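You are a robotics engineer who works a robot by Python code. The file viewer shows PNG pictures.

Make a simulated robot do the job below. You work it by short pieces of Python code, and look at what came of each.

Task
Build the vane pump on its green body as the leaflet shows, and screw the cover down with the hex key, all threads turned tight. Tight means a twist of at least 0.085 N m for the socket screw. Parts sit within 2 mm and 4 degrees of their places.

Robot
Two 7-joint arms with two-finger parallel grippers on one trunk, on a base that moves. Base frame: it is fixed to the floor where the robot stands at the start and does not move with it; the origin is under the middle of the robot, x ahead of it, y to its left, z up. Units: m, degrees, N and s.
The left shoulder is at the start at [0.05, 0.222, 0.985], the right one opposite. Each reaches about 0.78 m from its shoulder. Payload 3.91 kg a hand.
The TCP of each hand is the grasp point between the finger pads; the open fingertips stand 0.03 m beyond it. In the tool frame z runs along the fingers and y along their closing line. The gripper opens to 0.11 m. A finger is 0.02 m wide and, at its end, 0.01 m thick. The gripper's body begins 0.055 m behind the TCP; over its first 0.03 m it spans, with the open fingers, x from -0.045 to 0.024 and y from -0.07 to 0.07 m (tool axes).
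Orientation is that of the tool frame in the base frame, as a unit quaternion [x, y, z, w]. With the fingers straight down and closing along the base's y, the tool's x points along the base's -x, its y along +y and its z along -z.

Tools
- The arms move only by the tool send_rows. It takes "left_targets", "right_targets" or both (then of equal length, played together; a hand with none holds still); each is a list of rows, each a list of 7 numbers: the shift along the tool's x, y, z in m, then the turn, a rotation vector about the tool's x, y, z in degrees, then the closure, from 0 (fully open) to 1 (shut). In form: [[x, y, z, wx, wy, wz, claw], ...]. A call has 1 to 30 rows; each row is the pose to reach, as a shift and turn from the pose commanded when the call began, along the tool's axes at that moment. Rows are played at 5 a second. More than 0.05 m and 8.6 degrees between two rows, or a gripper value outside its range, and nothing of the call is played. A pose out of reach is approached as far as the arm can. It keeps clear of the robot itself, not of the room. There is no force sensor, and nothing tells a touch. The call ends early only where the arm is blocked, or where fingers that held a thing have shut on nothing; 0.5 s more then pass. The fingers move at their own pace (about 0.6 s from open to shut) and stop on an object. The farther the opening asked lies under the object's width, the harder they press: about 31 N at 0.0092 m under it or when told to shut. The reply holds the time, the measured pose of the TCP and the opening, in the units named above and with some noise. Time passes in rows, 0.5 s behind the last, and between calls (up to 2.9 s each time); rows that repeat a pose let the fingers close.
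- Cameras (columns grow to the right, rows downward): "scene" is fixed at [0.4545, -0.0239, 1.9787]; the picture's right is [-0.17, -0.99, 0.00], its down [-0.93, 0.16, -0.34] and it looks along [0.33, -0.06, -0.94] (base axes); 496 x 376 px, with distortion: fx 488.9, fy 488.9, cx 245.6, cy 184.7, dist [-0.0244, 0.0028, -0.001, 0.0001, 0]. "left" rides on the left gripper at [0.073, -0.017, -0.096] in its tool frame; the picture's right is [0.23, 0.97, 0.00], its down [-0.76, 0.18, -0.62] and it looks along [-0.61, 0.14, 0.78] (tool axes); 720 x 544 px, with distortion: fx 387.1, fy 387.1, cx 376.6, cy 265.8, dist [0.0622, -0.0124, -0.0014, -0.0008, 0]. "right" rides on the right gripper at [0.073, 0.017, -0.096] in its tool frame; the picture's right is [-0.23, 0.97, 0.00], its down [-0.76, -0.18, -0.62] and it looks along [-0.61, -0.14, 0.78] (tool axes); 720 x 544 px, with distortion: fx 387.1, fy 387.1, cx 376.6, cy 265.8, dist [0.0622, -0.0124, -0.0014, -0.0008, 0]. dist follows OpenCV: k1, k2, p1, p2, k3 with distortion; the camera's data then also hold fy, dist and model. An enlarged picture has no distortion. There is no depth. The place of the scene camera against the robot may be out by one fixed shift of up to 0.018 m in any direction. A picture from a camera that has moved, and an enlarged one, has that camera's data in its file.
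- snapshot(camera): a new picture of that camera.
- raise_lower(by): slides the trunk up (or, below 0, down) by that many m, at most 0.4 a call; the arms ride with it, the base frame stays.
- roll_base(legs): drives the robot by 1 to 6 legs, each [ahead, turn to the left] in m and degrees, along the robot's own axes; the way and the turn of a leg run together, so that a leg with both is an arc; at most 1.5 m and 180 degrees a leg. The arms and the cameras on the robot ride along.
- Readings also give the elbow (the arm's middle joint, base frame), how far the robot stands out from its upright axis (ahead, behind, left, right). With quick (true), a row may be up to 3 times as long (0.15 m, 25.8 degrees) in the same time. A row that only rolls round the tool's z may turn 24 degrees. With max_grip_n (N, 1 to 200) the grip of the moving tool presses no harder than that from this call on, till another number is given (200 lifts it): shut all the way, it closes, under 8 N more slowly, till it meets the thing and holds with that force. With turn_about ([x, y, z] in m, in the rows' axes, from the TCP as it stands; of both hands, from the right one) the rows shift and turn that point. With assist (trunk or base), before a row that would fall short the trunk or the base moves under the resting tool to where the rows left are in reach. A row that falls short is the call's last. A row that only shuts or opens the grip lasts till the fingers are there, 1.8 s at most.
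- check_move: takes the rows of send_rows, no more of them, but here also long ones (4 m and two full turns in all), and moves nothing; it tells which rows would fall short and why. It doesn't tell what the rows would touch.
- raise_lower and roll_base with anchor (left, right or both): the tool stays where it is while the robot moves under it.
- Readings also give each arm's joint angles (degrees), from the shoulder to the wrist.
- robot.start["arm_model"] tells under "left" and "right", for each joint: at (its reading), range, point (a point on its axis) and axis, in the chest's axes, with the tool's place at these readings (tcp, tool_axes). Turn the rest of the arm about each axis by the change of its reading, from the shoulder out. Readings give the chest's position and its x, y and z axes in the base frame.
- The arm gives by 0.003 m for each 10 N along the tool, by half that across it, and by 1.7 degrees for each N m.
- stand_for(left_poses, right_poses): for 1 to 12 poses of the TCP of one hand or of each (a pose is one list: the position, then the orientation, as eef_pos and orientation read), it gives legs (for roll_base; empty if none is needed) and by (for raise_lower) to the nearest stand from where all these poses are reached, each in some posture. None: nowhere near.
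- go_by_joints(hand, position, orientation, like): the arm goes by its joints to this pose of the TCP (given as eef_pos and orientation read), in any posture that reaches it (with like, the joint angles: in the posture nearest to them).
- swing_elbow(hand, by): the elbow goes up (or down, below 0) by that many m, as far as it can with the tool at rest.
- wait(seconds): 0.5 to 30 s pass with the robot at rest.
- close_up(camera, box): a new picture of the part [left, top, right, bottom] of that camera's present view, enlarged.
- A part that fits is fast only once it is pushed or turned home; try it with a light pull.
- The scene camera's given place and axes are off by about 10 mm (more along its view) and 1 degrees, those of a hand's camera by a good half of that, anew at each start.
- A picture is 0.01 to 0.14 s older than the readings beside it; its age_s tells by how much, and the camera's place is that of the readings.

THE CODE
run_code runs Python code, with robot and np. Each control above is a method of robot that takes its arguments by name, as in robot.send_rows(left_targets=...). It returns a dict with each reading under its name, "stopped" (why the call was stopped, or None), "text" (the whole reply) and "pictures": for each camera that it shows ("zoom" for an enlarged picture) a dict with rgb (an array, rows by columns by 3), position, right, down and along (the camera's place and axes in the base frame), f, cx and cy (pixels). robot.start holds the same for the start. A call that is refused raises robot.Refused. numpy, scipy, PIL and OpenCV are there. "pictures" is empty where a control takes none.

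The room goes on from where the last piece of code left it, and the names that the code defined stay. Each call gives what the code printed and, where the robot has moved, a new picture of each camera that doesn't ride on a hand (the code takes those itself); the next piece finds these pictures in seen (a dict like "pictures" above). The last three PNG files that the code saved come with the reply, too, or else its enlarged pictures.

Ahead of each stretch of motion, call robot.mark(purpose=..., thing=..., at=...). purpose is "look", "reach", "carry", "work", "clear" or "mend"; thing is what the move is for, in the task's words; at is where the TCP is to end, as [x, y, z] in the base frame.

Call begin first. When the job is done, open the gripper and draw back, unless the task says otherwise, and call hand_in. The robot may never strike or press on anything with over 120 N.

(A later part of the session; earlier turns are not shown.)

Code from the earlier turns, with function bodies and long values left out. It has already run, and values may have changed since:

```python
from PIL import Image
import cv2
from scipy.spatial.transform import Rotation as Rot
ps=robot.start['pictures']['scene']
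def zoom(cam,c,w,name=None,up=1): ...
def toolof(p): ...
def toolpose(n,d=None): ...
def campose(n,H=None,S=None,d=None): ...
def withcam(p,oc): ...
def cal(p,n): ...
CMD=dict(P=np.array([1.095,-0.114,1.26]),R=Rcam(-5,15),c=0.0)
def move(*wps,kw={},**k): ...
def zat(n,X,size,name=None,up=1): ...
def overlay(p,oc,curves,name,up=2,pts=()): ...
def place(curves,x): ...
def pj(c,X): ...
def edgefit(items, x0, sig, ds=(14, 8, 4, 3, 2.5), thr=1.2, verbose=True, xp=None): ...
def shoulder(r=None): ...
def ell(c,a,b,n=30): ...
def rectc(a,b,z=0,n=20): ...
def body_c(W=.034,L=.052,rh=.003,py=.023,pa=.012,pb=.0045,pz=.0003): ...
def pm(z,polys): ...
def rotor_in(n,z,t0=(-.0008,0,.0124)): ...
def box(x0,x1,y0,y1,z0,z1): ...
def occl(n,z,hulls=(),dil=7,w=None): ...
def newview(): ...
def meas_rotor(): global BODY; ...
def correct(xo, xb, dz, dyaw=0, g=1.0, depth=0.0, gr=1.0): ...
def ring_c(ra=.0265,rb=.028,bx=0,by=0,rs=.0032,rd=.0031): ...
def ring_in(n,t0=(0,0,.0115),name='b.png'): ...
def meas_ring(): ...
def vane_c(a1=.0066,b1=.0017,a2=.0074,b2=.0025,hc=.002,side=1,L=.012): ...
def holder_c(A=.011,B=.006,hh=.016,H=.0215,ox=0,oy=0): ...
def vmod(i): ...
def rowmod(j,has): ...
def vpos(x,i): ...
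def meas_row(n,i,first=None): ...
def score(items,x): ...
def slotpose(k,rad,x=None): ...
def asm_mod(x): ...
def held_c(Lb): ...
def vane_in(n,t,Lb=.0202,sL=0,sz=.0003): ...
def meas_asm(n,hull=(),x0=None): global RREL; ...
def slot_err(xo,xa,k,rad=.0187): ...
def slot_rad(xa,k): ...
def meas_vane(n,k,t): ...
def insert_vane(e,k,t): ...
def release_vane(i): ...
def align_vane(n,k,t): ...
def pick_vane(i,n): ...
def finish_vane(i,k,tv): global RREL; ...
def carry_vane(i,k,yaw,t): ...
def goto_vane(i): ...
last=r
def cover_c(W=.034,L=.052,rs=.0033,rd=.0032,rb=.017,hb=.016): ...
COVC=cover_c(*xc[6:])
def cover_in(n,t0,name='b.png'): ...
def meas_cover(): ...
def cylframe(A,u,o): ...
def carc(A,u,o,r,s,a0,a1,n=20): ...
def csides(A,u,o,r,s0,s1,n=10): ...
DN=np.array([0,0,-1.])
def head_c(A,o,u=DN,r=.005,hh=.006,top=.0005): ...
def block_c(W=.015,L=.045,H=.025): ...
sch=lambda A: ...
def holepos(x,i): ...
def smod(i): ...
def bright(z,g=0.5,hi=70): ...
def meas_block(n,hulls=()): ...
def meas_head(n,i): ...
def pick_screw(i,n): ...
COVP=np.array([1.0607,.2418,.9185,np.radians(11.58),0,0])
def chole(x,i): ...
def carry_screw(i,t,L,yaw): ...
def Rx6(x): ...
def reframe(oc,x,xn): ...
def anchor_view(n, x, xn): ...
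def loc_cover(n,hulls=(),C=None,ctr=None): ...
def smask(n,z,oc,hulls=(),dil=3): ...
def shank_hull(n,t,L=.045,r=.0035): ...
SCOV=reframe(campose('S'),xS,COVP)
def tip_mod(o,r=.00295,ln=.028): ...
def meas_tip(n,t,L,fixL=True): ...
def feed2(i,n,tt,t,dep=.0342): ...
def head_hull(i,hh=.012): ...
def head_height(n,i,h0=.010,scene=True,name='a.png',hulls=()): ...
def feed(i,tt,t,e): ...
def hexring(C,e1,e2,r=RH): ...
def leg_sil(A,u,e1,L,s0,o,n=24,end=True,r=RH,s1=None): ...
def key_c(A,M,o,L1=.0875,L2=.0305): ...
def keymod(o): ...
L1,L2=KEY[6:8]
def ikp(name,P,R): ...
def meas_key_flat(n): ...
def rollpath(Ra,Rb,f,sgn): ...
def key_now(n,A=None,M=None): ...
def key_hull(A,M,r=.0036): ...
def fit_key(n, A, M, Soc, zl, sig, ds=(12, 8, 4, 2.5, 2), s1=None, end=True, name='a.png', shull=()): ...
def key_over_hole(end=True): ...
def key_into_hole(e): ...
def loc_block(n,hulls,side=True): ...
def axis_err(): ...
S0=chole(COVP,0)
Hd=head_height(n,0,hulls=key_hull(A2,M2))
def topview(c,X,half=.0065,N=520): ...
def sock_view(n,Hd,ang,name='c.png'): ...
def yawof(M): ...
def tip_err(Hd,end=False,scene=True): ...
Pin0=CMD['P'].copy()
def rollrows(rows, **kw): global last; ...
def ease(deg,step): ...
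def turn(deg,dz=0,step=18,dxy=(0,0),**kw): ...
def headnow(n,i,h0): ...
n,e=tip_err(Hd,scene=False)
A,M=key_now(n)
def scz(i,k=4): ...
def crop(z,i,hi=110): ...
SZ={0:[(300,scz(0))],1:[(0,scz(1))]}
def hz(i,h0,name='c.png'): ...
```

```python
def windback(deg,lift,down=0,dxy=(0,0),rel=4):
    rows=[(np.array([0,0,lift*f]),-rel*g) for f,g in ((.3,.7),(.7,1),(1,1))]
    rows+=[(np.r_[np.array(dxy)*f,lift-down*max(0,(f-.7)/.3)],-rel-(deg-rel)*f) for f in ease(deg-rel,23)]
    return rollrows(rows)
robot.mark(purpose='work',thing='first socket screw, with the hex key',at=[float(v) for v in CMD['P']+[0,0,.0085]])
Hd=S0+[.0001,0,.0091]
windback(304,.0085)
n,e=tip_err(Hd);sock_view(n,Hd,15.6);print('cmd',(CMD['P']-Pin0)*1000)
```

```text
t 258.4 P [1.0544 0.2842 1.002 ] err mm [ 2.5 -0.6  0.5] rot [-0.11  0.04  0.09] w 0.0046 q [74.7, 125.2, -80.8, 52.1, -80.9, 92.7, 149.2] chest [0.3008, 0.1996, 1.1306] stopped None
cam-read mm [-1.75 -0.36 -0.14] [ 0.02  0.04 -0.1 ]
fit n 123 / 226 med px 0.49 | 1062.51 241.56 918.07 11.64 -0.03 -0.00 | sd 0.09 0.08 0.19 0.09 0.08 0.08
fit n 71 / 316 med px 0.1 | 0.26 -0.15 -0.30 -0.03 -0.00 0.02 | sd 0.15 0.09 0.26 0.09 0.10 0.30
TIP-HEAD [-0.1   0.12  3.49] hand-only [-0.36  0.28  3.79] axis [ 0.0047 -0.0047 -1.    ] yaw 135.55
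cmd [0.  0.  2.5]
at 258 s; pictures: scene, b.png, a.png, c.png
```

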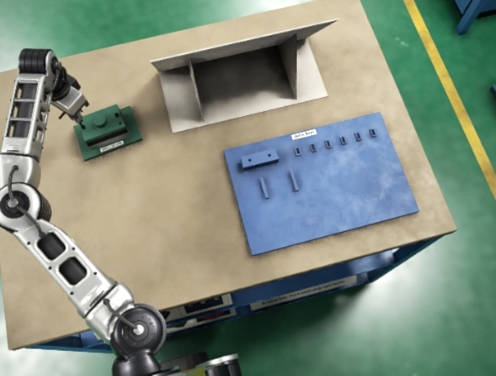

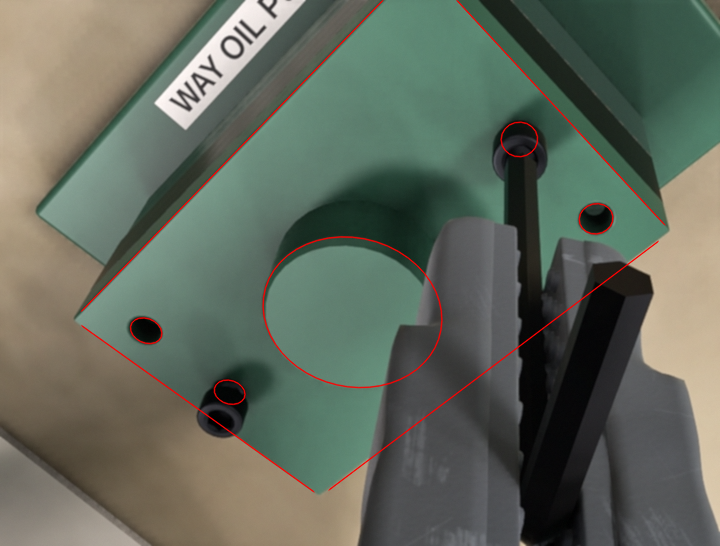

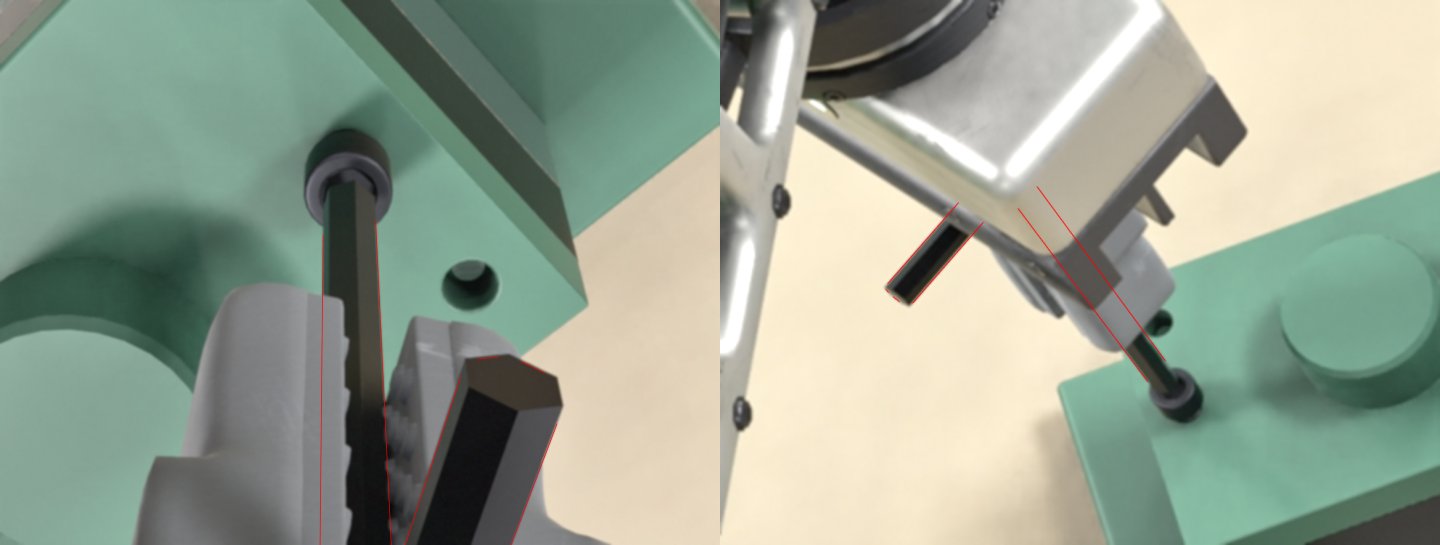

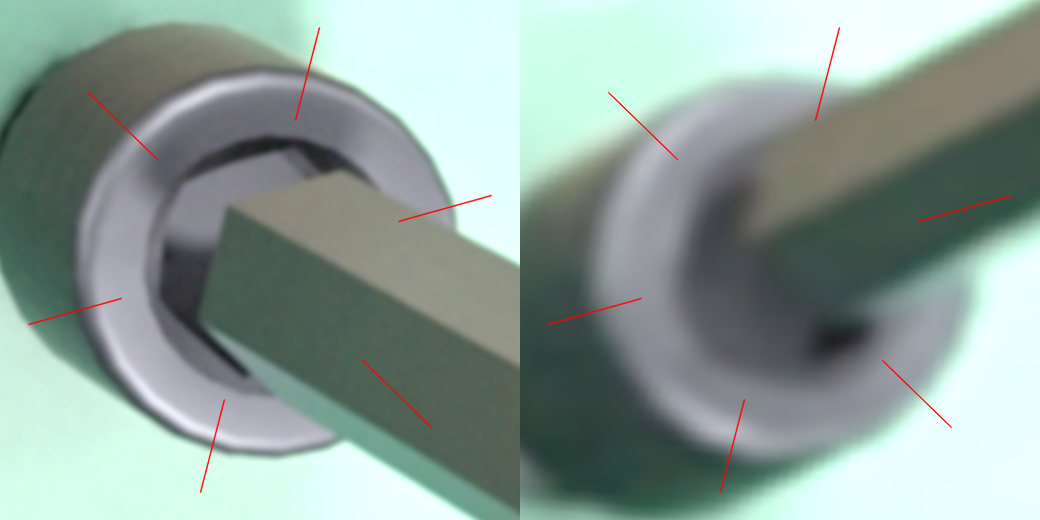

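```python
def dive(e,depth=.003,roll=0,g=.7):
    d=np.r_[-e[:2]*g*(np.linalg.norm(e[:2])>.00025),-e[2]-depth];return rollrows([(d*[min(1,2*f),min(1,2*f),f],roll*min(1,2*f)) for f in (.2,.5,.8,1)])
robot.mark(purpose='work',thing='first socket screw, with the hex key',at=[float(v) for v in CMD['P']-[0,0,.009]])
dive(e,roll=-1.5)
n,e=tip_err(Hd);print('cmd',(CMD['P']-Pin0)*1000)
if e[2]<-.0015:
    rollrows([(np.array([0,0,-.002*min(1,f*8)-.00085*f]),305.5*f) for f in ease(305.5,21)])
    n,e=tip_err(Hd,scene=False);h=hz(0,.0084);print('cmd',(CMD['P']-Pin0)*1000)
```

```text
t 259.5 P [1.053  0.2837 0.9962] err mm [ 1.1 -1.1  1.2] rot [-0.15 -0.06 -0.17] w 0.0046 q [75.4, 125.4, -82.1, 52.6, -80.7, 91.8, 150.7] chest [0.3009, 0.1994, 1.1305] stopped None
cam-read mm [-0.97 -1.06 -0.  ] [-0.04  0.09 -0.03]
fit n 82 / 226 med px 0.17 | 1060.15 244.36 923.15 11.58 -0.02 0.01 | sd 0.08 0.09 0.22 0.09 0.08 0.08
fit n 40 / 316 med px 0.09 | 0.16 -0.08 -0.42 0.01 0.00 0.20 | sd 0.23 0.13 0.32 0.10 0.11 0.42
TIP-HEAD [ 1.21 -3.56 -7.47] hand-only [ 1.04 -3.48 -7.04] axis [ 0.0062 -0.0056 -1.    ] yaw 137.07
cmd [ 0.      0.     -3.9867]
t 263.0 P [1.0538 0.2836 0.9935] err mm [ 1.9 -1.2  1.4] rot [ 0.25 -0.2  -0.01] w 0.0046 q [80.2, 125.1, -80.5, 53.3, -86.7, 94.2, -153.7] chest [0.301, 0.2001, 1.1298] stopped None
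cam-read mm [-0.24  0.63  2.08] [ 0.02 -0.15  0.09]
fit n 134 / 226 med px 0.51 | 1062.55 242.12 918.43 11.55 -0.01 0.02 | sd 0.10 0.06 0.20 0.08 0.08 0.08
fit n 30 / 158 med px 0.07 | 0.02 -0.03 -0.02 -0.00 -0.01 0.06 | sd 0.26 0.14 0.44 0.10 0.10 0.28
TIP-HEAD [ 0.05  0.11 -4.01] hand-only [ 0.03  0.14 -3.99] axis [ 0.0115  0.0077 -0.9999] yaw -168.32
HEAD 0 [ 0.03 -0.07  8.68]
cmd [ 0.      0.     -6.8367]
at 263 s; pictures: scene, b.png, a.png, c.png
```

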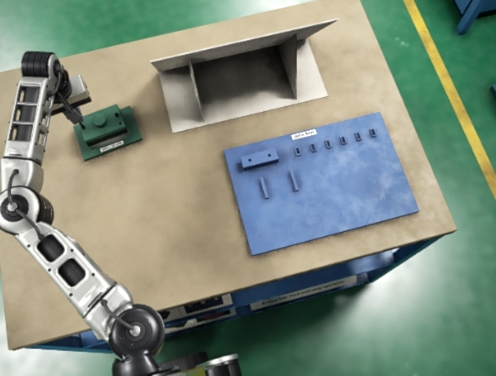

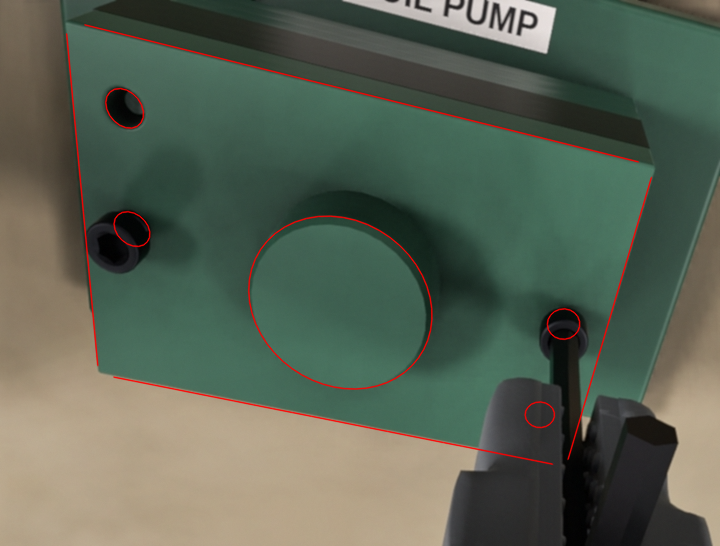

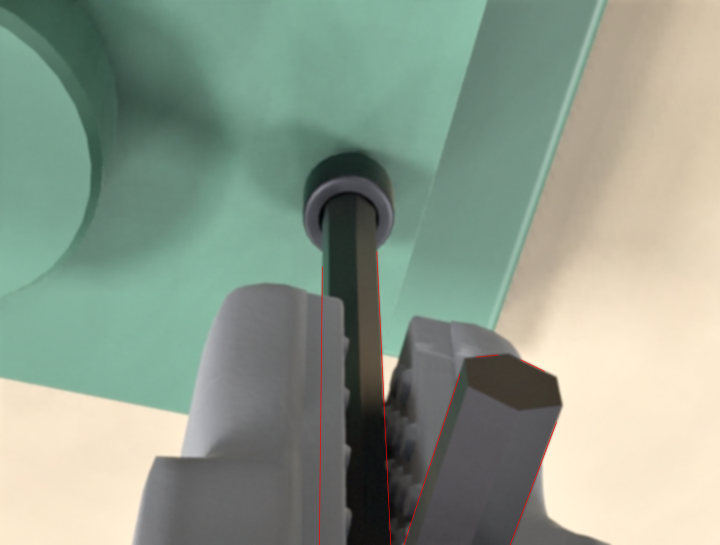

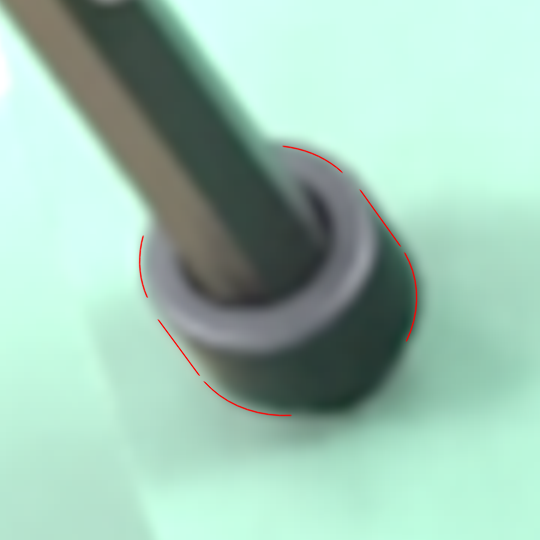

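```python
def loc_cover(n,hulls=(),C=None,ctr=None):
    C=COVC if C is None else C
    z=zat(n,COVP[:3] if ctr is None else ctr,0.11);items=[(cal(z,n),lambda x:place(C,x),occl(n,z,hulls))];x0=COVP+[.0008,-.0001,-.0003,0,0,0];sg=[.002,.002,.0006,.003,.0015,.0015]
    xs=[edgefit(items,x0+[dx,dy,0,0,0,0],sg,ds=(8,5,3,2.5,2),thr=.8,verbose=False,xp=x0) for dx,dy in ((0,0),(.0012,0),(-.0012,0),(0,.0012),(0,-.0012),(.001,.001),(-.001,-.001),(.001,-.001),(-.001,.001))]
    xs=[x for x in xs if abs(x[2]-x0[2])<.0022]
    x=edgefit(items,max(xs,key=lambda x:score(items,x)),[.003,.003,.0015,.003,.0015,.0015],ds=(2,),thr=.8,xp=COVP);anchor_view(n,x,COVP);return z
def reseat(Hd,deg=305.5,lift=.008,down=.001):
    windback(deg,lift,down)
    n,e=tip_err(Hd)
    for _ in range(3):
        if np.linalg.norm(e[:2])<.0007: break
        assert np.linalg.norm(e[:2])<.004
        move((CMD['P']-e*[.75,.75,1]+[0,0,max(.0012,min(e[2],.0018))],CMD['R']),nmin=1);n,e=tip_err(Hd)
    assert np.linalg.norm(e[:2])<.0007 and -.001<e[2]<.006
    dive(e);n,e=tip_err(Hd)
    assert -.004<e[2]<-.0015 and np.linalg.norm(e[:2])<.0008,'not in'
    return n,e
def stroke(deg,push=.002,step=21): rollrows([(np.array([0,0,-push*min(1,f*deg/35)-.001*deg/360*f]),deg*f) for f in ease(deg,step)])
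robot.mark(purpose='work',thing='first socket screw, with the hex key',at=[float(v) for v in CMD['P']-[0,0,.00085]])
Hd=S0+[.0001,0,.0083]
n,e=reseat(Hd);stroke(305.5)
n,e=tip_err(Hd,scene=False);h=hz(0,.0076);print('cmd',(CMD['P']-Pin0)*1000)
```

```text
t 267.1 P [1.053  0.2823 0.9997] err mm [ 1.1 -2.5  0.6] rot [0.   0.   0.19] w 0.0046 q [74.7, 125.3, -81.2, 52.5, -80.7, 92.3, 151.1] chest [0.301, 0.2, 1.1296] stopped None
cam-read mm [-0.31  0.61 -0.05] [ 0.01 -0.14 -0.1 ]
fit n 118 / 226 med px 0.51 | 1062.22 241.09 918.42 11.62 -0.03 -0.00 | sd 0.08 0.09 0.19 0.09 0.08 0.08
fit n 72 / 316 med px 0.12 | 0.39 -0.23 -0.50 -0.05 -0.01 -0.62 | sd 0.16 0.09 0.29 0.09 0.10 0.43
TIP-HEAD [-0.19 -0.77  1.48] hand-only [-0.58 -0.54  1.98] axis [ 0.0075 -0.0031 -1.    ] yaw 136.52
t 267.5 P [1.053  0.2823 0.9997] err mm [ 1.  -3.1  0.6] rot [ 0.    0.   -0.02] w 0.0046 q [74.7, 125.3, -81.2, 52.5, -80.7, 92.3, 151.1] chest [0.301, 0.2, 1.1296] stopped None
cam-read mm [-0.26  0.63 -0.05] [ 0.02 -0.14  0.03]
fit n 119 / 226 med px 0.51 | 1062.13 241.05 918.37 11.55 -0.03 -0.01 | sd 0.09 0.08 0.19 0.09 0.08 0.08
fit n 73 / 316 med px 0.11 | 0.39 -0.22 -0.53 -0.04 -0.01 -0.50 | sd 0.15 0.08 0.28 0.09 0.10 0.43
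TIP-HEAD [-0.12 -0.72  1.49] hand-only [-0.5  -0.5   2.02] axis [ 0.0075 -0.003  -1.    ] yaw 136.58
t 268.2 P [1.0528 0.2854 0.999 ] err mm [ 0.7 -0.6 -0.1] rot [ 0.    0.   -0.02] w 0.0046 q [74.7, 125.3, -81.3, 52.1, -80.7, 92.3, 150.6] chest [0.301, 0.2, 1.1296] stopped None
cam-read mm [-0.63 -0.32  0.79] [-0.08 -0.04  0.04]
fit n 117 / 226 med px 0.49 | 1061.36 241.57 918.33 11.57 -0.03 -0.00 | sd 0.08 0.09 0.20 0.09 0.08 0.08
fit n 72 / 316 med px 0.08 | 0.38 -0.22 -0.52 -0.05 -0.01 -0.52 | sd 0.16 0.09 0.29 0.09 0.10 0.43
TIP-HEAD [0.19 1.32 1.27] hand-only [-0.19  1.54  1.79] axis [ 0.0064 -0.0042 -1.    ] yaw 136.55
t 268.8 P [1.0544 0.2829 0.9998] err mm [ 2.4 -2.1  0.7] rot [ 0.    0.   -0.02] w 0.0046 q [74.5, 125.0, -81.1, 51.7, -80.6, 92.4, 150.6] chest [0.301, 0.1999, 1.1296] stopped None
cam-read mm [-0.02  0.08  1.1 ] [-0.09  0.05 -0.03]
fit n 123 / 226 med px 0.54 | 1062.24 240.53 918.31 11.59 -0.02 -0.01 | sd 0.09 0.08 0.19 0.09 0.08 0.08
fit n 73 / 316 med px 0.14 | 0.30 -0.17 -0.47 -0.04 -0.01 0.03 | sd 0.14 0.08 0.23 0.08 0.10 0.27
TIP-HEAD [1.09 0.11 2.28] hand-only [0.79 0.28 2.76] axis [ 0.0055 -0.0041 -1.    ] yaw 137.03
Traceback (most recent call last):
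  File "code101", line 21, in <module>
    n,e=reseat(Hd);stroke(305.5)
        ~~~~~~^^^^
  File "code101", line 14, in reseat
    assert np.linalg.norm(e[:2])<.0007 and -.001<e[2]<.006
           ^^^^^^^^^^^^^^^^^^^^^^^^^^^^^^^^^^^^^^^^^^^^^^^
AssertionError
at 269 s; pictures: scene, b.png, a.png
```

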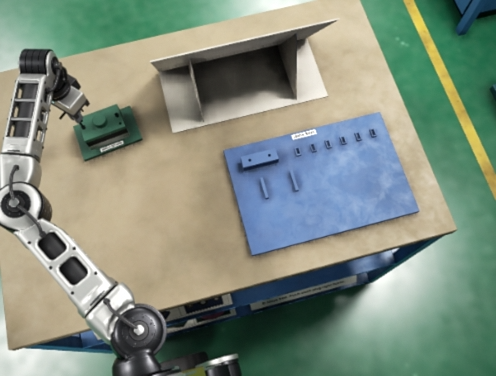

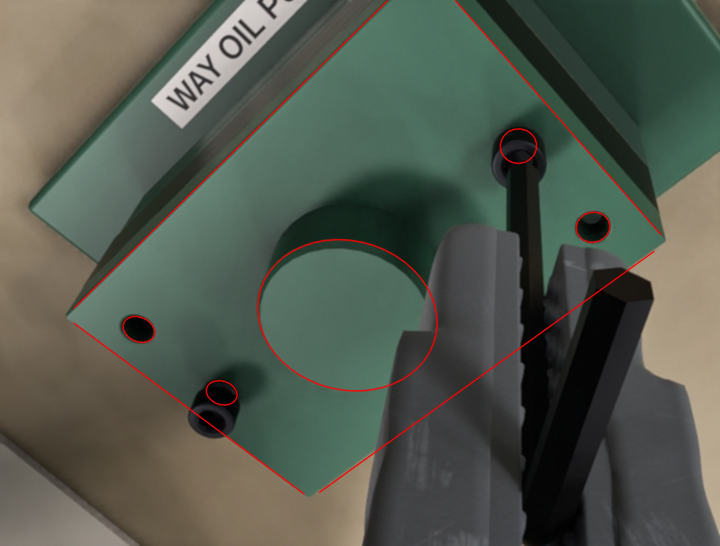

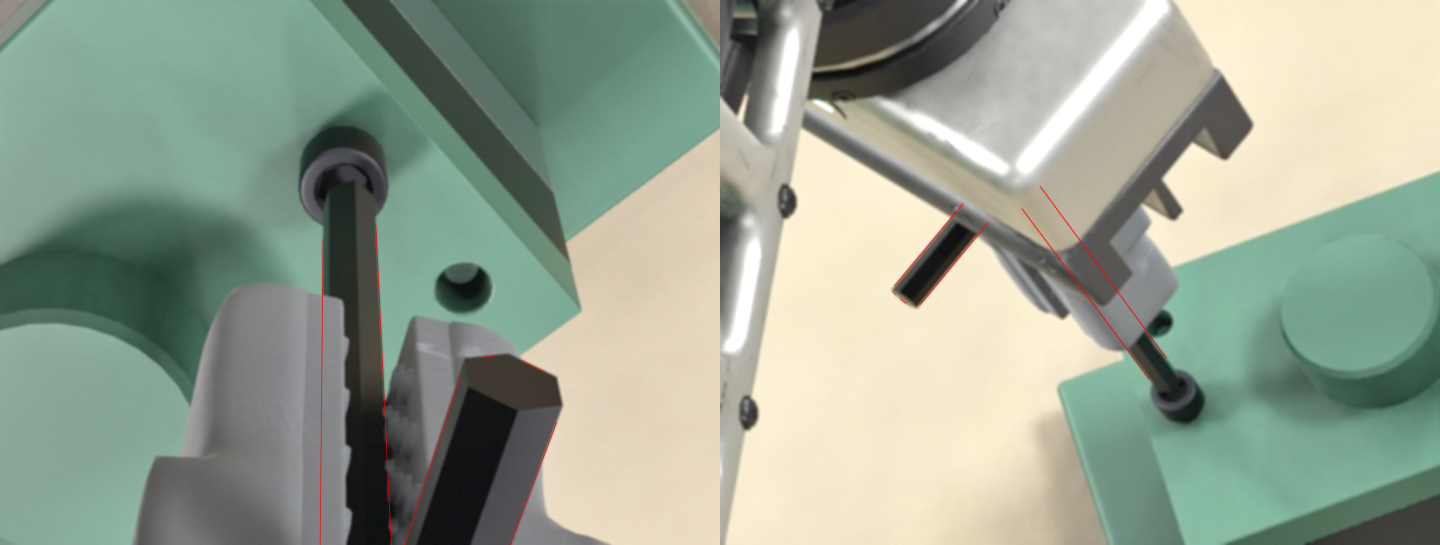

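```python
print('cmd',(CMD['P']-Pin0)*1000)
dive(e,.0025,g=.5);n,e=tip_err(Hd);print('cmd',(CMD['P']-Pin0)*1000)
```

```text
cmd [0.0857 0.125  0.1633]
t 269.9 P [1.0526 0.2831 1.0009] err mm [ 0.6 -1.9  0.3] rot [ 0.    0.   -0.02] w 0.0046 q [74.4, 125.3, -81.0, 52.2, -80.6, 92.4, 150.8] chest [0.3009, 0.2, 1.1296] stopped None
cam-read mm [-0.9  -0.27 -0.18] [-0.06  0.02  0.07]
fit n 119 / 226 med px 0.65 | 1060.99 240.25 917.97 11.61 -0.03 -0.00 | sd 0.09 0.09 0.19 0.09 0.08 0.08
fit n 75 / 316 med px 0.16 | 0.39 -0.21 -0.33 -0.02 -0.00 0.17 | sd 0.13 0.08 0.27 0.09 0.10 0.29
TIP-HEAD [0.22 0.39 3.23] hand-only [-0.17  0.6   3.57] axis [ 0.0057 -0.0036 -1.    ] yaw 137.21
cmd [0.0857 0.125  1.6757]
at 270 s; pictures: scene, b.png, a.png
```

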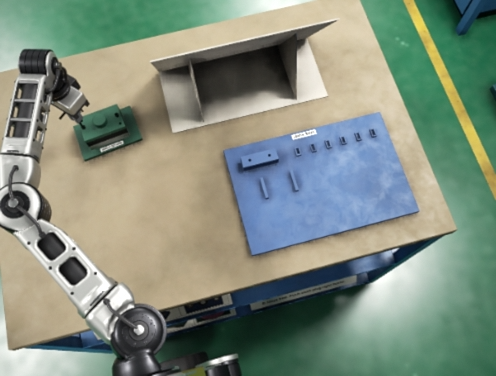

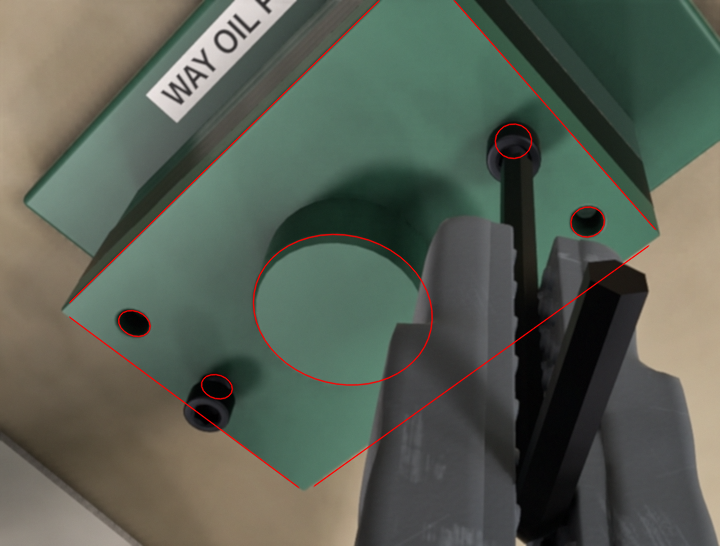

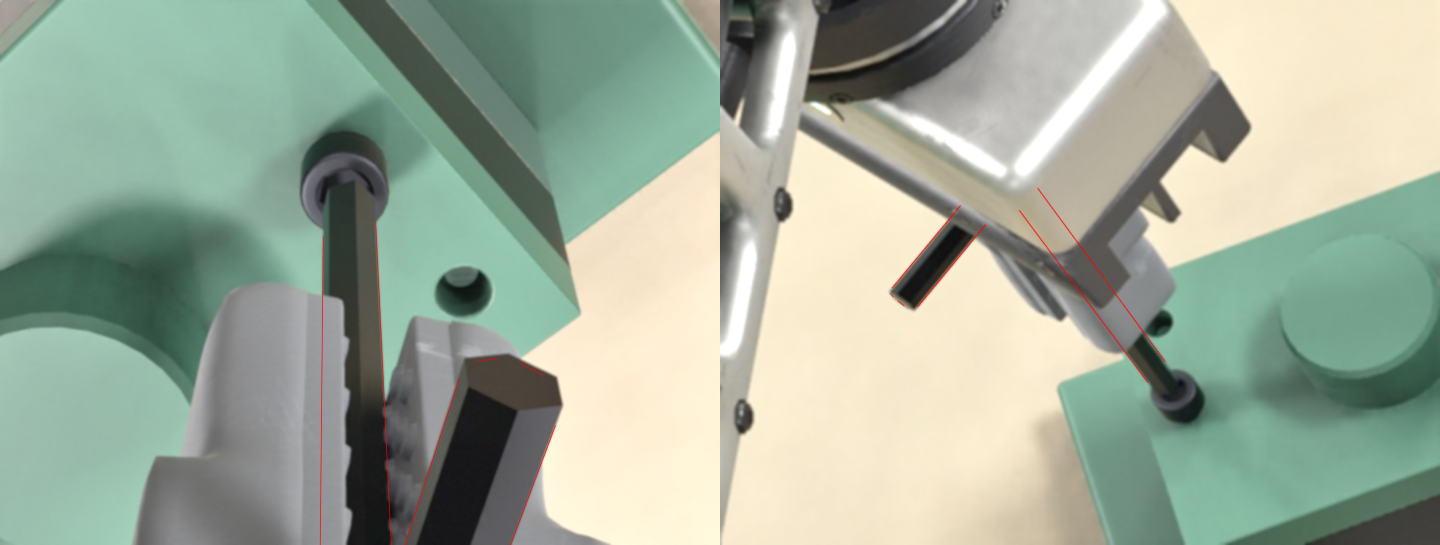

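```python
def enter(Hd,e):
    global EE
    assert np.linalg.norm(e[:2])<.0025 and -.001<e[2]<.007
    dive(e,.0028,g=.5);n,e=tip_err(Hd);EE=e
    for _ in range(2):
        if e[2]<-.0012: break
        assert .0003<np.linalg.norm(e[:2])<.003,'blocked though centred'
        d=np.r_[-e[:2]*1.1,0];rollrows([(d*.5,0),(d,0)]);n,e=tip_err(Hd);EE=e
    assert -.0042<e[2]<-.0012 and np.linalg.norm(e[:2])<.0009,'not in'
    return n,e
n,e=enter(Hd,e);stroke(305.5,.0022)
n,e=tip_err(Hd,scene=False);h=hz(0,.0076);print('cmd',(CMD['P']-Pin0)*1000)
```

```text
t 271.0 P [1.0542 0.2833 0.9953] err mm [ 2.3 -1.5  0.7] rot [ 0.    0.   -0.02] w 0.0046 q [75.1, 125.3, -82.2, 52.7, -80.6, 91.6, 151.1] chest [0.3011, 0.2, 1.1296] stopped None
cam-read mm [-1.03 -0.28 -0.37] [ 0.01 -0.03  0.04]
fit n 112 / 226 med px 0.34 | 1062.57 241.24 918.57 11.54 -0.02 -0.00 | sd 0.08 0.09 0.20 0.09 0.08 0.08
fit n 59 / 316 med px 0.13 | 0.38 -0.18 -0.07 0.01 0.02 0.31 | sd 0.16 0.09 0.29 0.09 0.10 0.31
TIP-HEAD [ 0.15 -0.33 -2.81] hand-only [-0.23 -0.15 -2.74] axis [ 0.0059 -0.0024 -1.    ] yaw 137.4
t 274.6 P [1.0526 0.284  0.9929] err mm [ 0.7 -0.8  1.3] rot [ 0.02 -0.23 -0.35] w 0.0046 q [80.2, 124.9, -80.7, 52.7, -86.4, 94.2, -154.4] chest [0.3007, 0.2, 1.1298] stopped None
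cam-read mm [1.01 0.37 0.35] [-0.05  0.09  0.03]
fit n 137 / 226 med px 0.6 | 1061.66 242.16 917.91 11.45 -0.00 0.01 | sd 0.09 0.06 0.19 0.08 0.08 0.08
fit n 29 / 158 med px 0.05 | -0.01 0.01 -0.02 0.00 -0.00 0.16 | sd 0.26 0.14 0.44 0.10 0.10 0.29
TIP-HEAD [ 0.12  0.03 -4.15] hand-only [ 0.13  0.02 -4.13] axis [ 0.0091  0.003  -1.    ] yaw -168.49
HEAD 0 [ 0.04 -0.07  7.84]
cmd [-0.0238 -0.0696 -7.4077]
at 275 s; pictures: scene, b.png, a.png, c.png
```

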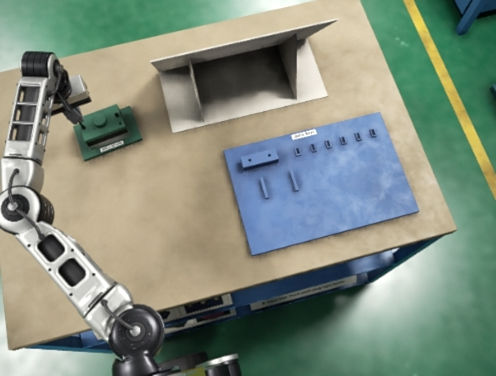

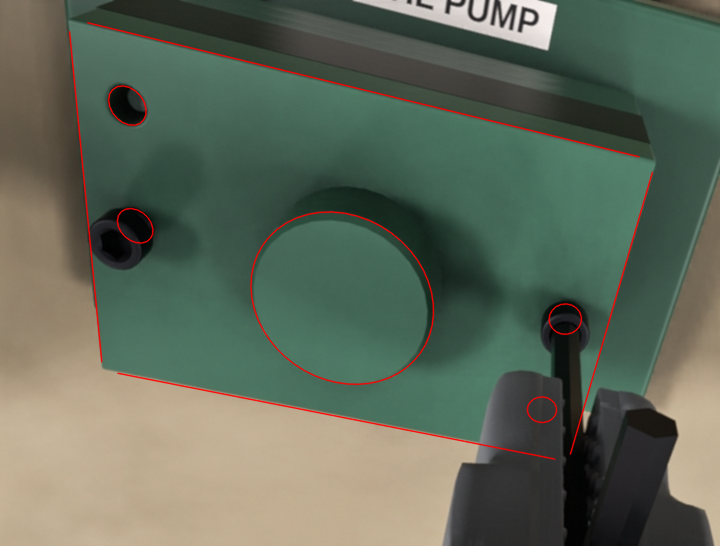

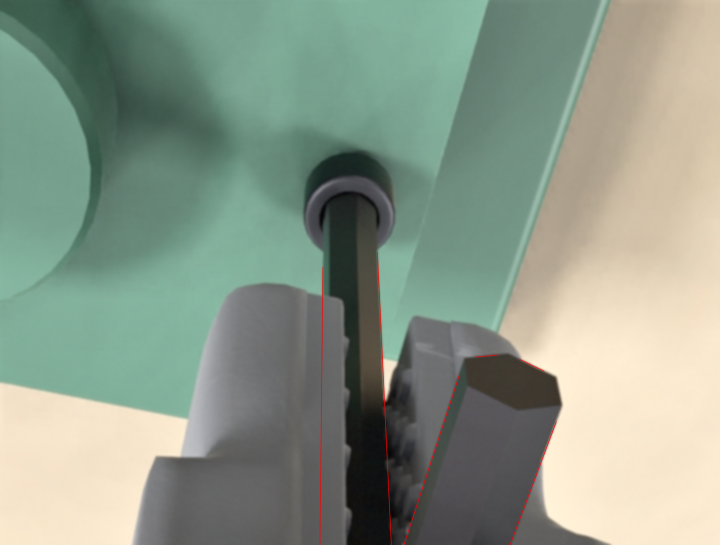

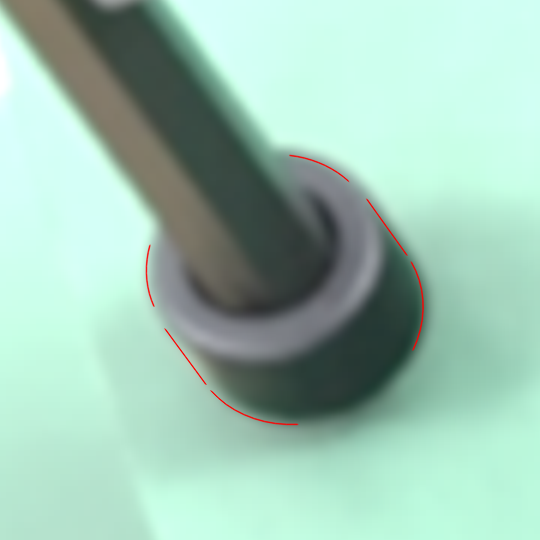

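```python
robot.mark(purpose='work',thing='first socket screw, with the hex key',at=[float(v) for v in CMD['P']-[0,0,.00085]])
Hd=S0+[.0001,0,.0075]
windback(305.5,.008,.001);n,e=tip_err(Hd)
n,e=enter(Hd,e);stroke(305.5,.0022)
n,e=tip_err(Hd,scene=False);h=hz(0,.0069);print('cmd',(CMD['P']-Pin0)*1000)
```

```text
t 278.5 P [1.0522 0.2825 0.9984] err mm [ 0.3 -2.3 -0.2] rot [-0.15 -0.06  0.08] w 0.0046 q [75.3, 125.2, -81.3, 52.5, -81.2, 92.5, 151.0] chest [0.301, 0.2, 1.1303] stopped None
cam-read mm [0.26 0.68 0.55] [ 0.1   0.14 -0.09]
fit n 116 / 226 med px 0.51 | 1061.74 241.11 918.06 11.67 -0.03 0.00 | sd 0.08 0.09 0.20 0.09 0.08 0.08
fit n 72 / 316 med px 0.12 | 0.38 -0.22 -0.51 -0.04 -0.01 -0.56 | sd 0.15 0.09 0.29 0.09 0.10 0.43
TIP-HEAD [-0.33 -0.65  1.62] hand-only [-0.71 -0.43  2.13] axis [ 0.0058 -0.0048 -1.    ] yaw 136.44
t 279.3 P [1.0536 0.2844 0.996 ] err mm [ 1.6 -0.7  1.9] rot [-0.21  0.08 -0.17] w 0.0046 q [75.7, 125.3, -81.9, 52.5, -81.1, 92.0, 150.7] chest [0.3009, 0.2, 1.1303] stopped None
cam-read mm [-0.95 -0.95 -0.4 ] [ 0.16 -0.14 -0.05]
fit n 114 / 226 med px 0.43 | 1062.11 241.56 918.05 11.55 -0.02 -0.00 | sd 0.08 0.09 0.20 0.09 0.08 0.08
fit n 68 / 316 med px 0.11 | 0.33 -0.19 -0.46 -0.03 -0.00 -0.51 | sd 0.16 0.09 0.27 0.09 0.10 0.43
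TIP-HEAD [-0.01 -0.04 -1.2 ] hand-only [-0.34  0.15 -0.74] axis [ 0.0059 -0.0054 -1.    ] yaw 136.37
t 282.9 P [1.0544 0.2833 0.9933] err mm [ 2.4 -1.8  2.2] rot [-0.11 -0.01 -0.01] w 0.0046 q [80.9, 124.6, -80.6, 52.1, -87.0, 94.7, -154.5] chest [0.3008, 0.2, 1.1298] stopped None
cam-read mm [-1.52  0.3  -0.25] [ 0.07  0.12 -0.08]
fit n 137 / 226 med px 0.56 | 1062.07 241.25 918.63 11.52 -0.01 0.02 | sd 0.10 0.06 0.20 0.08 0.08 0.08
fit n 30 / 158 med px 0.05 | -0.01 -0.01 -0.02 -0.00 -0.00 0.13 | sd 0.26 0.13 0.44 0.10 0.10 0.29
TIP-HEAD [ 0.02  0.11 -3.98] hand-only [ 0.02  0.12 -3.96] axis [ 0.0052  0.0019 -1.    ] yaw -168.32
HEAD 0 [ 0.03 -0.07  6.99]
cmd [ 0.1405  0.2567 -7.8771]
at 283 s; pictures: scene, b.png, a.png, c.png
```

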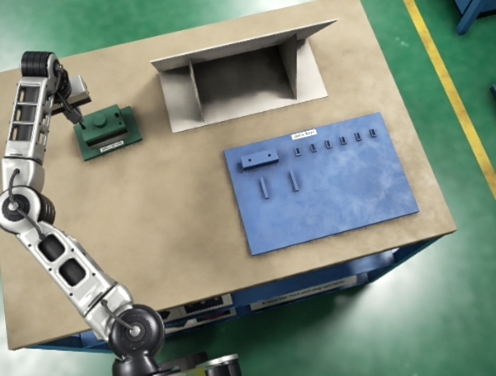

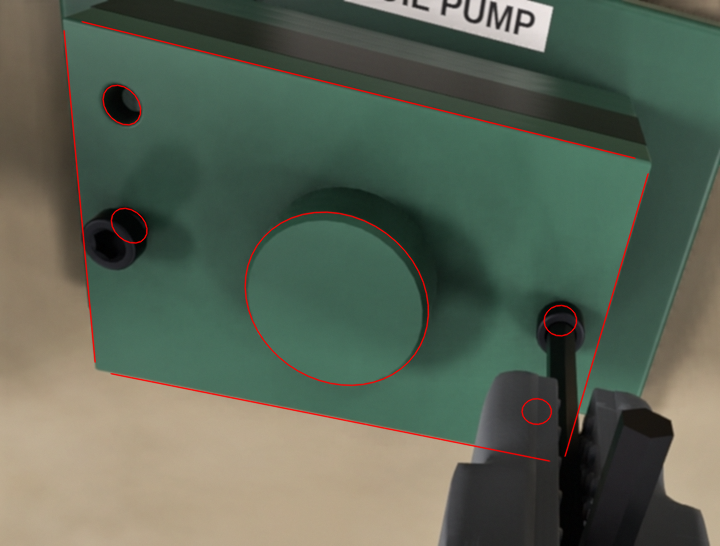

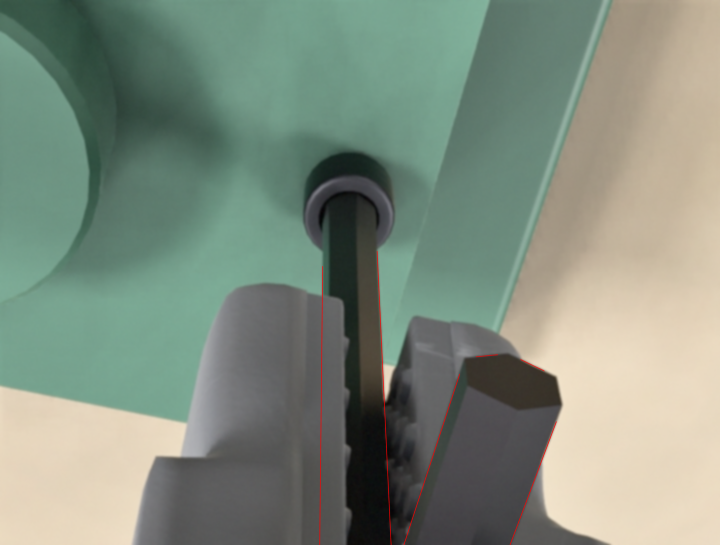

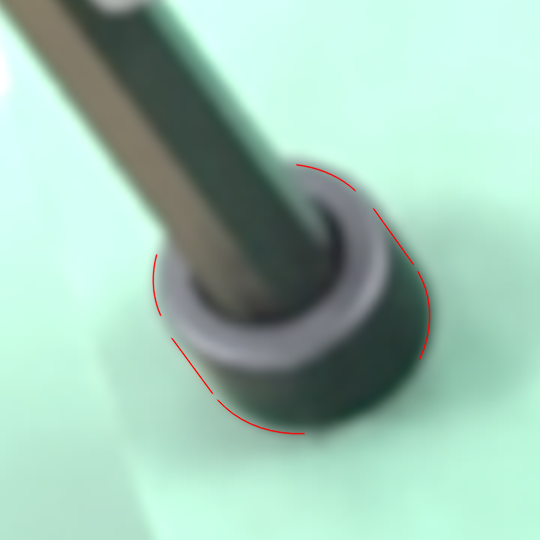

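```python
TW=[0.]
def twist(name='a.png'):
    n=newview();A,M=key_now(n);z=zoom('left',(415,235),130);c=cal(z,n);o=c['position'];P,R=toolpose(n)
    def mod(x):
        Mx=Rot.from_rotvec(M[:,0]*x[3]).as_matrix()@M;Ax=A+R.apply(x[:3])
        return leg_sil(Ax,-Mx[:,1],Mx[:,0],L2,.011,o,24)+leg_sil(Ax,Mx[:,0],Mx[:,1],L1,.06,o,12,False,s1=L1-.014)
    it=[(bright(c,.8,150),mod,None)];sg=[.00005,.0004,.0001,.2,0,0]
    xs=[edgefit(it,[0,0,0,np.radians(t),0,0],sg,ds=(8,4,2.5,2),thr=.8,verbose=False) for t in (0,-1.5,-3,-4.5,-6,-8,-10,-12)]
    x=max(xs,key=lambda x:score(it,x));overlay(bright(c,.7,200),campose(n),[mod(x)],name,1)
    lag=np.degrees((R.inv()*CMD['R']).as_rotvec())[2]
    print('TWIST',(-np.degrees(x[3])).round(2),'shift',(x[:3]*1000).round(2),'w',last['left_gripper_width'],'wrist lag',lag.round(2));return -np.degrees(x[3])
twist()
robot.mark(purpose='work',thing='first socket screw, with the hex key',at=[float(v) for v in CMD['P']-[0,0,.00085]])
Hd=S0+[.0001,0,.0067]
windback(305.5,.008,.001);n,e=tip_err(Hd);twist()
n,e=enter(Hd,e);stroke(160,.0024);done=160
twist();h=hz(0,.0066);print('cmd',(CMD['P']-Pin0)*1000)
```

```text
cam-read mm [-1.52  0.3  -0.25] [ 0.07  0.12 -0.08]
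TWIST 0.15 shift [ 0.02  0.01 -0.  ] w 0.0046 wrist lag -0.06
t 286.8 P [1.0541 0.2849 1.    ] err mm [ 2.1 -0.2  1.9] rot [-0.11  0.04 -0.06] w 0.0046 q [75.4, 124.9, -80.9, 51.6, -81.6, 93.0, 150.5] chest [0.3008, 0.1999, 1.1299] stopped None
cam-read mm [-0.96 -0.1  -0.28] [0.09 0.21 0.02]
fit n 121 / 226 med px 0.51 | 1061.65 241.75 919.25 11.62 -0.04 -0.00 | sd 0.08 0.09 0.19 0.09 0.08 0.08
fit n 70 / 316 med px 0.14 | 0.35 -0.20 -0.13 -0.01 0.01 0.29 | sd 0.13 0.08 0.29 0.09 0.10 0.31
TIP-HEAD [0.82 0.77 2.81] hand-only [0.46 0.97 2.94] axis [ 0.0027 -0.0035 -1.    ] yaw 137.26
cam-read mm [-0.96 -0.1  -0.28] [0.09 0.21 0.02]
TWIST 0.13 shift [0.02 0.01 0.  ] w 0.0046 wrist lag -0.05
t 287.8 P [1.0516 0.2843 0.9966] err mm [-0.  -0.4  4.1] rot [ 0.02 -0.26 -0.02] w 0.0046 q [75.9, 125.5, -81.6, 52.9, -81.7, 92.3, 151.0] chest [0.3004, 0.1999, 1.1301] stopped None
cam-read mm [-0.13 -0.64  0.46] [ 0.1   0.13 -0.18]
fit n 110 / 226 med px 0.29 | 1061.67 240.98 919.02 11.53 -0.01 -0.00 | sd 0.08 0.10 0.20 0.09 0.08 0.08
fit n 69 / 316 med px 0.13 | 0.24 -0.10 -0.28 -0.02 0.00 -0.56 | sd 0.15 0.09 0.29 0.09 0.10 0.43
TIP-HEAD [-1.04  0.93 -0.16] hand-only [-1.29  1.03  0.12] axis [ 0.0088 -0.0016 -1.    ] yaw 136.41
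t 288.5 P [1.052  0.2842 0.9966] err mm [-0.8  0.5  4.1] rot [ 0.08  0.21 -0.06] w 0.0046 q [75.7, 124.9, -81.6, 51.8, -81.6, 92.7, 150.6] chest [0.3, 0.1999, 1.1299] stopped None
cam-read mm [ 0.13  0.39 -1.03] [ 0.14  0.13 -0.08]
fit n 111 / 226 med px 0.34 | 1061.62 241.53 918.23 11.54 -0.01 -0.00 | sd 0.08 0.10 0.21 0.09 0.08 0.08
fit n 69 / 316 med px 0.15 | 0.36 -0.15 -0.50 -0.03 -0.01 -0.41 | sd 0.16 0.09 0.28 0.09 0.10 0.43
TIP-HEAD [-0.92  0.85 -0.33] hand-only [-1.28  1.    0.17] axis [ 0.001  -0.0004 -1.    ] yaw 136.57
t 288.9 P [1.054  0.2818 0.9927] err mm [ 0.2 -1.   0.2] rot [ 0.23  0.28 -0.17] w 0.0046 q [75.8, 124.8, -81.9, 52.1, -81.6, 92.4, 150.9] chest [0.3015, 0.2001, 1.13] stopped None
cam-read mm [-0.6  -0.17  1.23] [0.02 0.17 0.1 ]
fit n 110 / 226 med px 0.32 | 1061.88 240.12 918.76 11.55 -0.01 -0.00 | sd 0.08 0.09 0.20 0.09 0.08 0.08
fit n 62 / 316 med px 0.11 | 0.20 -0.06 -0.30 -0.01 0.01 -0.32 | sd 0.16 0.09 0.27 0.09 0.10 0.43
TIP-HEAD [ 0.2  -0.25 -3.43] hand-only [-0.   -0.18 -3.14] axis [-0.0008  0.0014 -1.    ] yaw 136.65
t 291.1 P [1.0529 0.284  0.9917] err mm [-0.9  1.2  2.1] rot [0.29 0.29 0.3 ] w 0.0046 q [79.4, 124.5, -81.2, 52.1, -85.4, 94.1, -8.6] chest [0.2994, 0.1998, 1.1291] stopped None
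cam-read mm [-1.29 -0.56 -0.65] [-0.23 -0.03 -0.05]
TWIST -0.12 shift [ 0.01 -0.12 -0.  ] w 0.0046 wrist lag 0.27
HEAD 0 [ 0.03 -0.07  6.66]
cmd [ 1.8942 -2.0878 -9.3337]
at 291 s; pictures: scene, b.png, a.png, c.png
```

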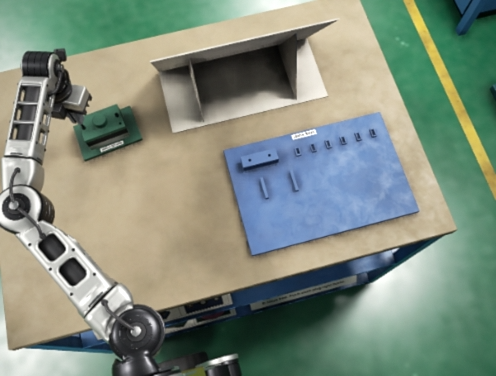

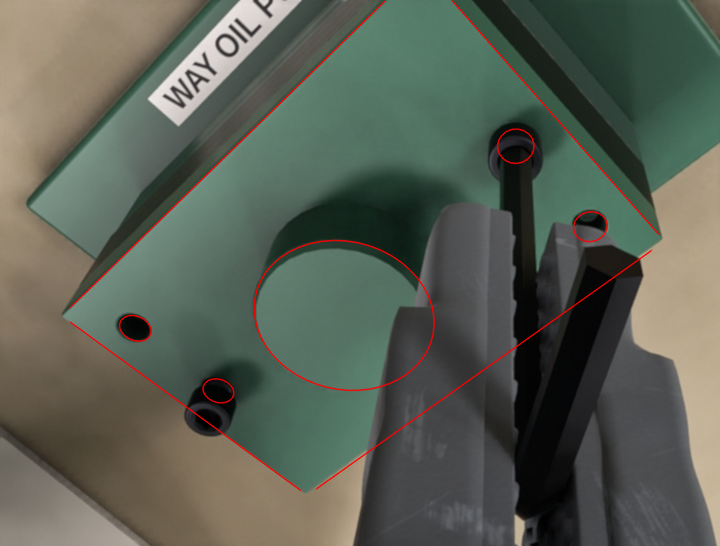

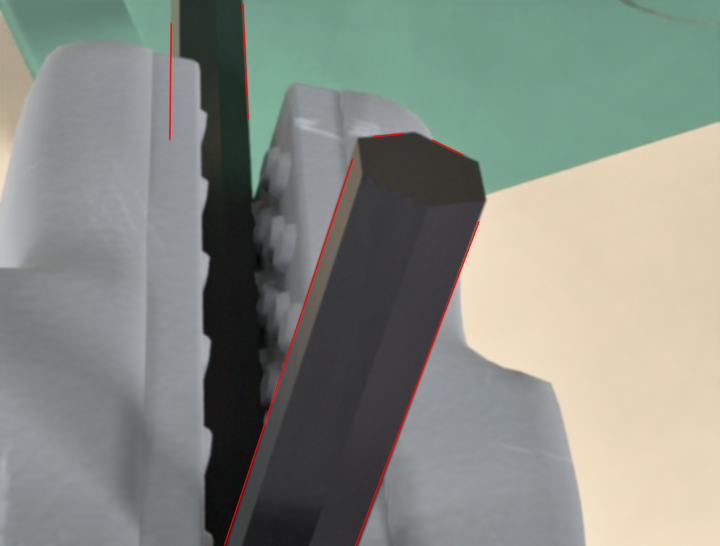

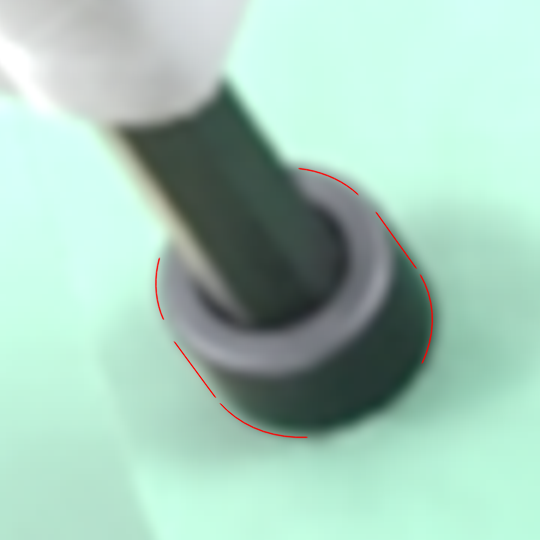

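```python
dxy=(Pin0-CMD['P'])[:2]
turn(35,.0001,12,dxy=dxy);done+=35;t=twist()
while t<.6 and done<300:
    s=min(18,305.5-done);turn(s,.00005,9);done+=s;t=twist();print(done)
h=hz(0,.0063);print('cmd',(CMD['P']-Pin0)*1000,done)
```

```text
t 292.2 P [1.0532 0.2841 0.9916] err mm [ 1.3 -0.7  2.1] rot [ 0.42  0.29 -0.1 ] w 0.0046 q [80.2, 124.5, -80.9, 52.3, -86.5, 94.5, -43.9] chest [0.2999, 0.1995, 1.1293] stopped None
cam-read mm [-0.23 -0.32  0.46] [-0.16 -0.05 -0.05]
TWIST 0.14 shift [ 0.02 -0.02  0.  ] w 0.0046 wrist lag -0.13
t 293.1 P [1.0528 0.284  0.9911] err mm [ 0.9 -0.8  1.6] rot [-0.2   0.3  -0.29] w 0.0046 q [80.1, 124.6, -81.0, 51.9, -85.8, 94.3, -62.3] chest [0.2999, 0.1996, 1.1293] stopped None
cam-read mm [-1.12  1.03  1.32] [-0.02 -0.18  0.09]
TWIST 0.2 shift [ 0.02 -0.    0.  ] w 0.0046 wrist lag -0.24
213
t 294.0 P [1.0532 0.284  0.9911] err mm [ 1.3 -0.8  1.7] rot [-0.15  0.33 -0.07] w 0.0046 q [79.6, 124.4, -81.2, 51.3, -85.3, 94.2, -80.5] chest [0.2998, 0.1995, 1.1293] stopped None
cam-read mm [-0.51  1.86  0.18] [-0.17  0.08  0.04]
TWIST 0.26 shift [0.02 0.02 0.  ] w 0.0046 wrist lag -0.05
231
t 294.9 P [1.0526 0.2835 0.991 ] err mm [ 0.7 -1.3  1.6] rot [ 0.13 -0.19  0.04] w 0.0046 q [80.2, 125.0, -80.8, 52.9, -86.4, 94.2, -97.5] chest [0.3013, 0.2003, 1.1291] stopped None
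cam-read mm [0.49 0.4  1.4 ] [-0.08 -0.    0.03]
TWIST 0.26 shift [0.02 0.02 0.01] w 0.0046 wrist lag 0.06
249
t 295.8 P [1.0536 0.2837 0.9923] err mm [ 1.7 -1.1  3. ] rot [0.06 0.15 0.21] w 0.0046 q [79.8, 124.7, -80.9, 52.4, -85.8, 94.2, -115.6] chest [0.3013, 0.2004, 1.1291] stopped None
cam-read mm [-2.33  0.81  0.49] [-0.04 -0.11 -0.04]
TWIST 2.28 shift [ 0.04 -0.03  0.07] w 0.0046 wrist lag 0.19
267
HEAD 0 [ 0.03 -0.07  6.5 ]
cmd [ 0.      0.     -9.6337] 267
at 296 s; pictures: scene, a.png, c.png
```

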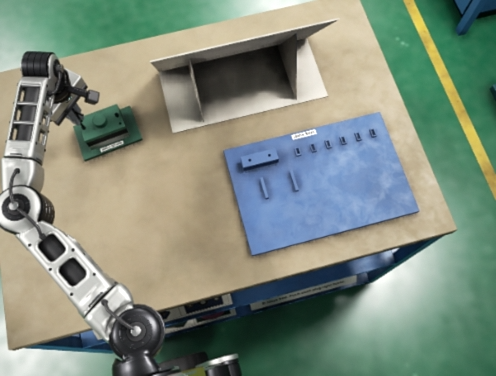

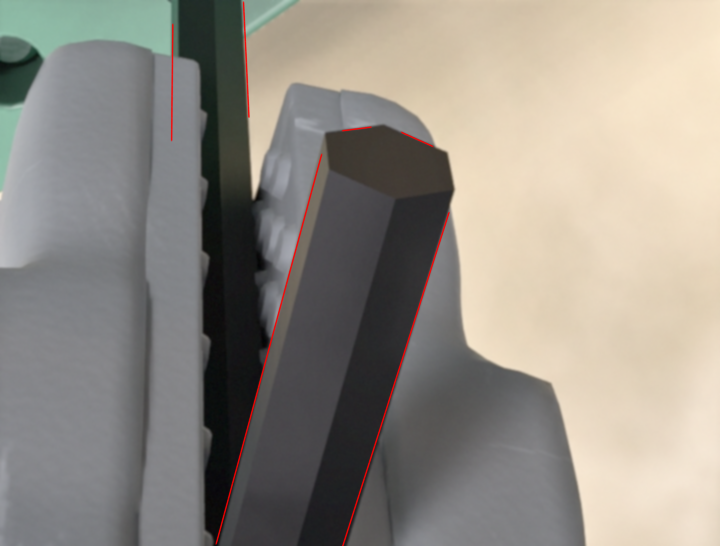

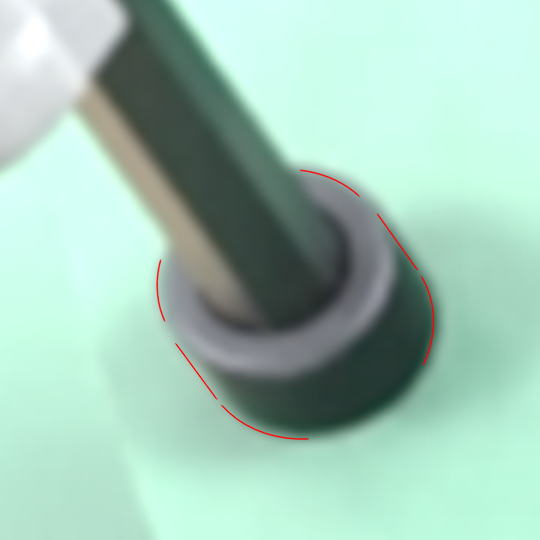

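```python
turn(7,0,4);done+=7;t=twist()
def lagavg(k=8):
    L=[]
    for _ in range(k):
        p=robot.snapshot(camera='left')['pictures']['left'];P,R=toolof(p);L.append(np.degrees((R.inv()*CMD['R']).as_rotvec())[2])
    return np.round(L,2)
print(lagavg(3))
```

```text
t 296.6 P [1.0538 0.2835 0.9923] err mm [ 1.9 -1.3  3. ] rot [0.24 0.34 0.69] w 0.0048 q [79.5, 124.4, -81.0, 51.7, -85.7, 94.3, -122.3] chest [0.301, 0.2003, 1.1291] stopped None
cam-read mm [-0.49  0.59  0.58] [-0.02  0.02 -0.  ]
TWIST 4.22 shift [0.03 0.28 0.01] w 0.0048 wrist lag 0.69
[0.69 0.69 0.69]
at 297 s; pictures: scene, a.png
```

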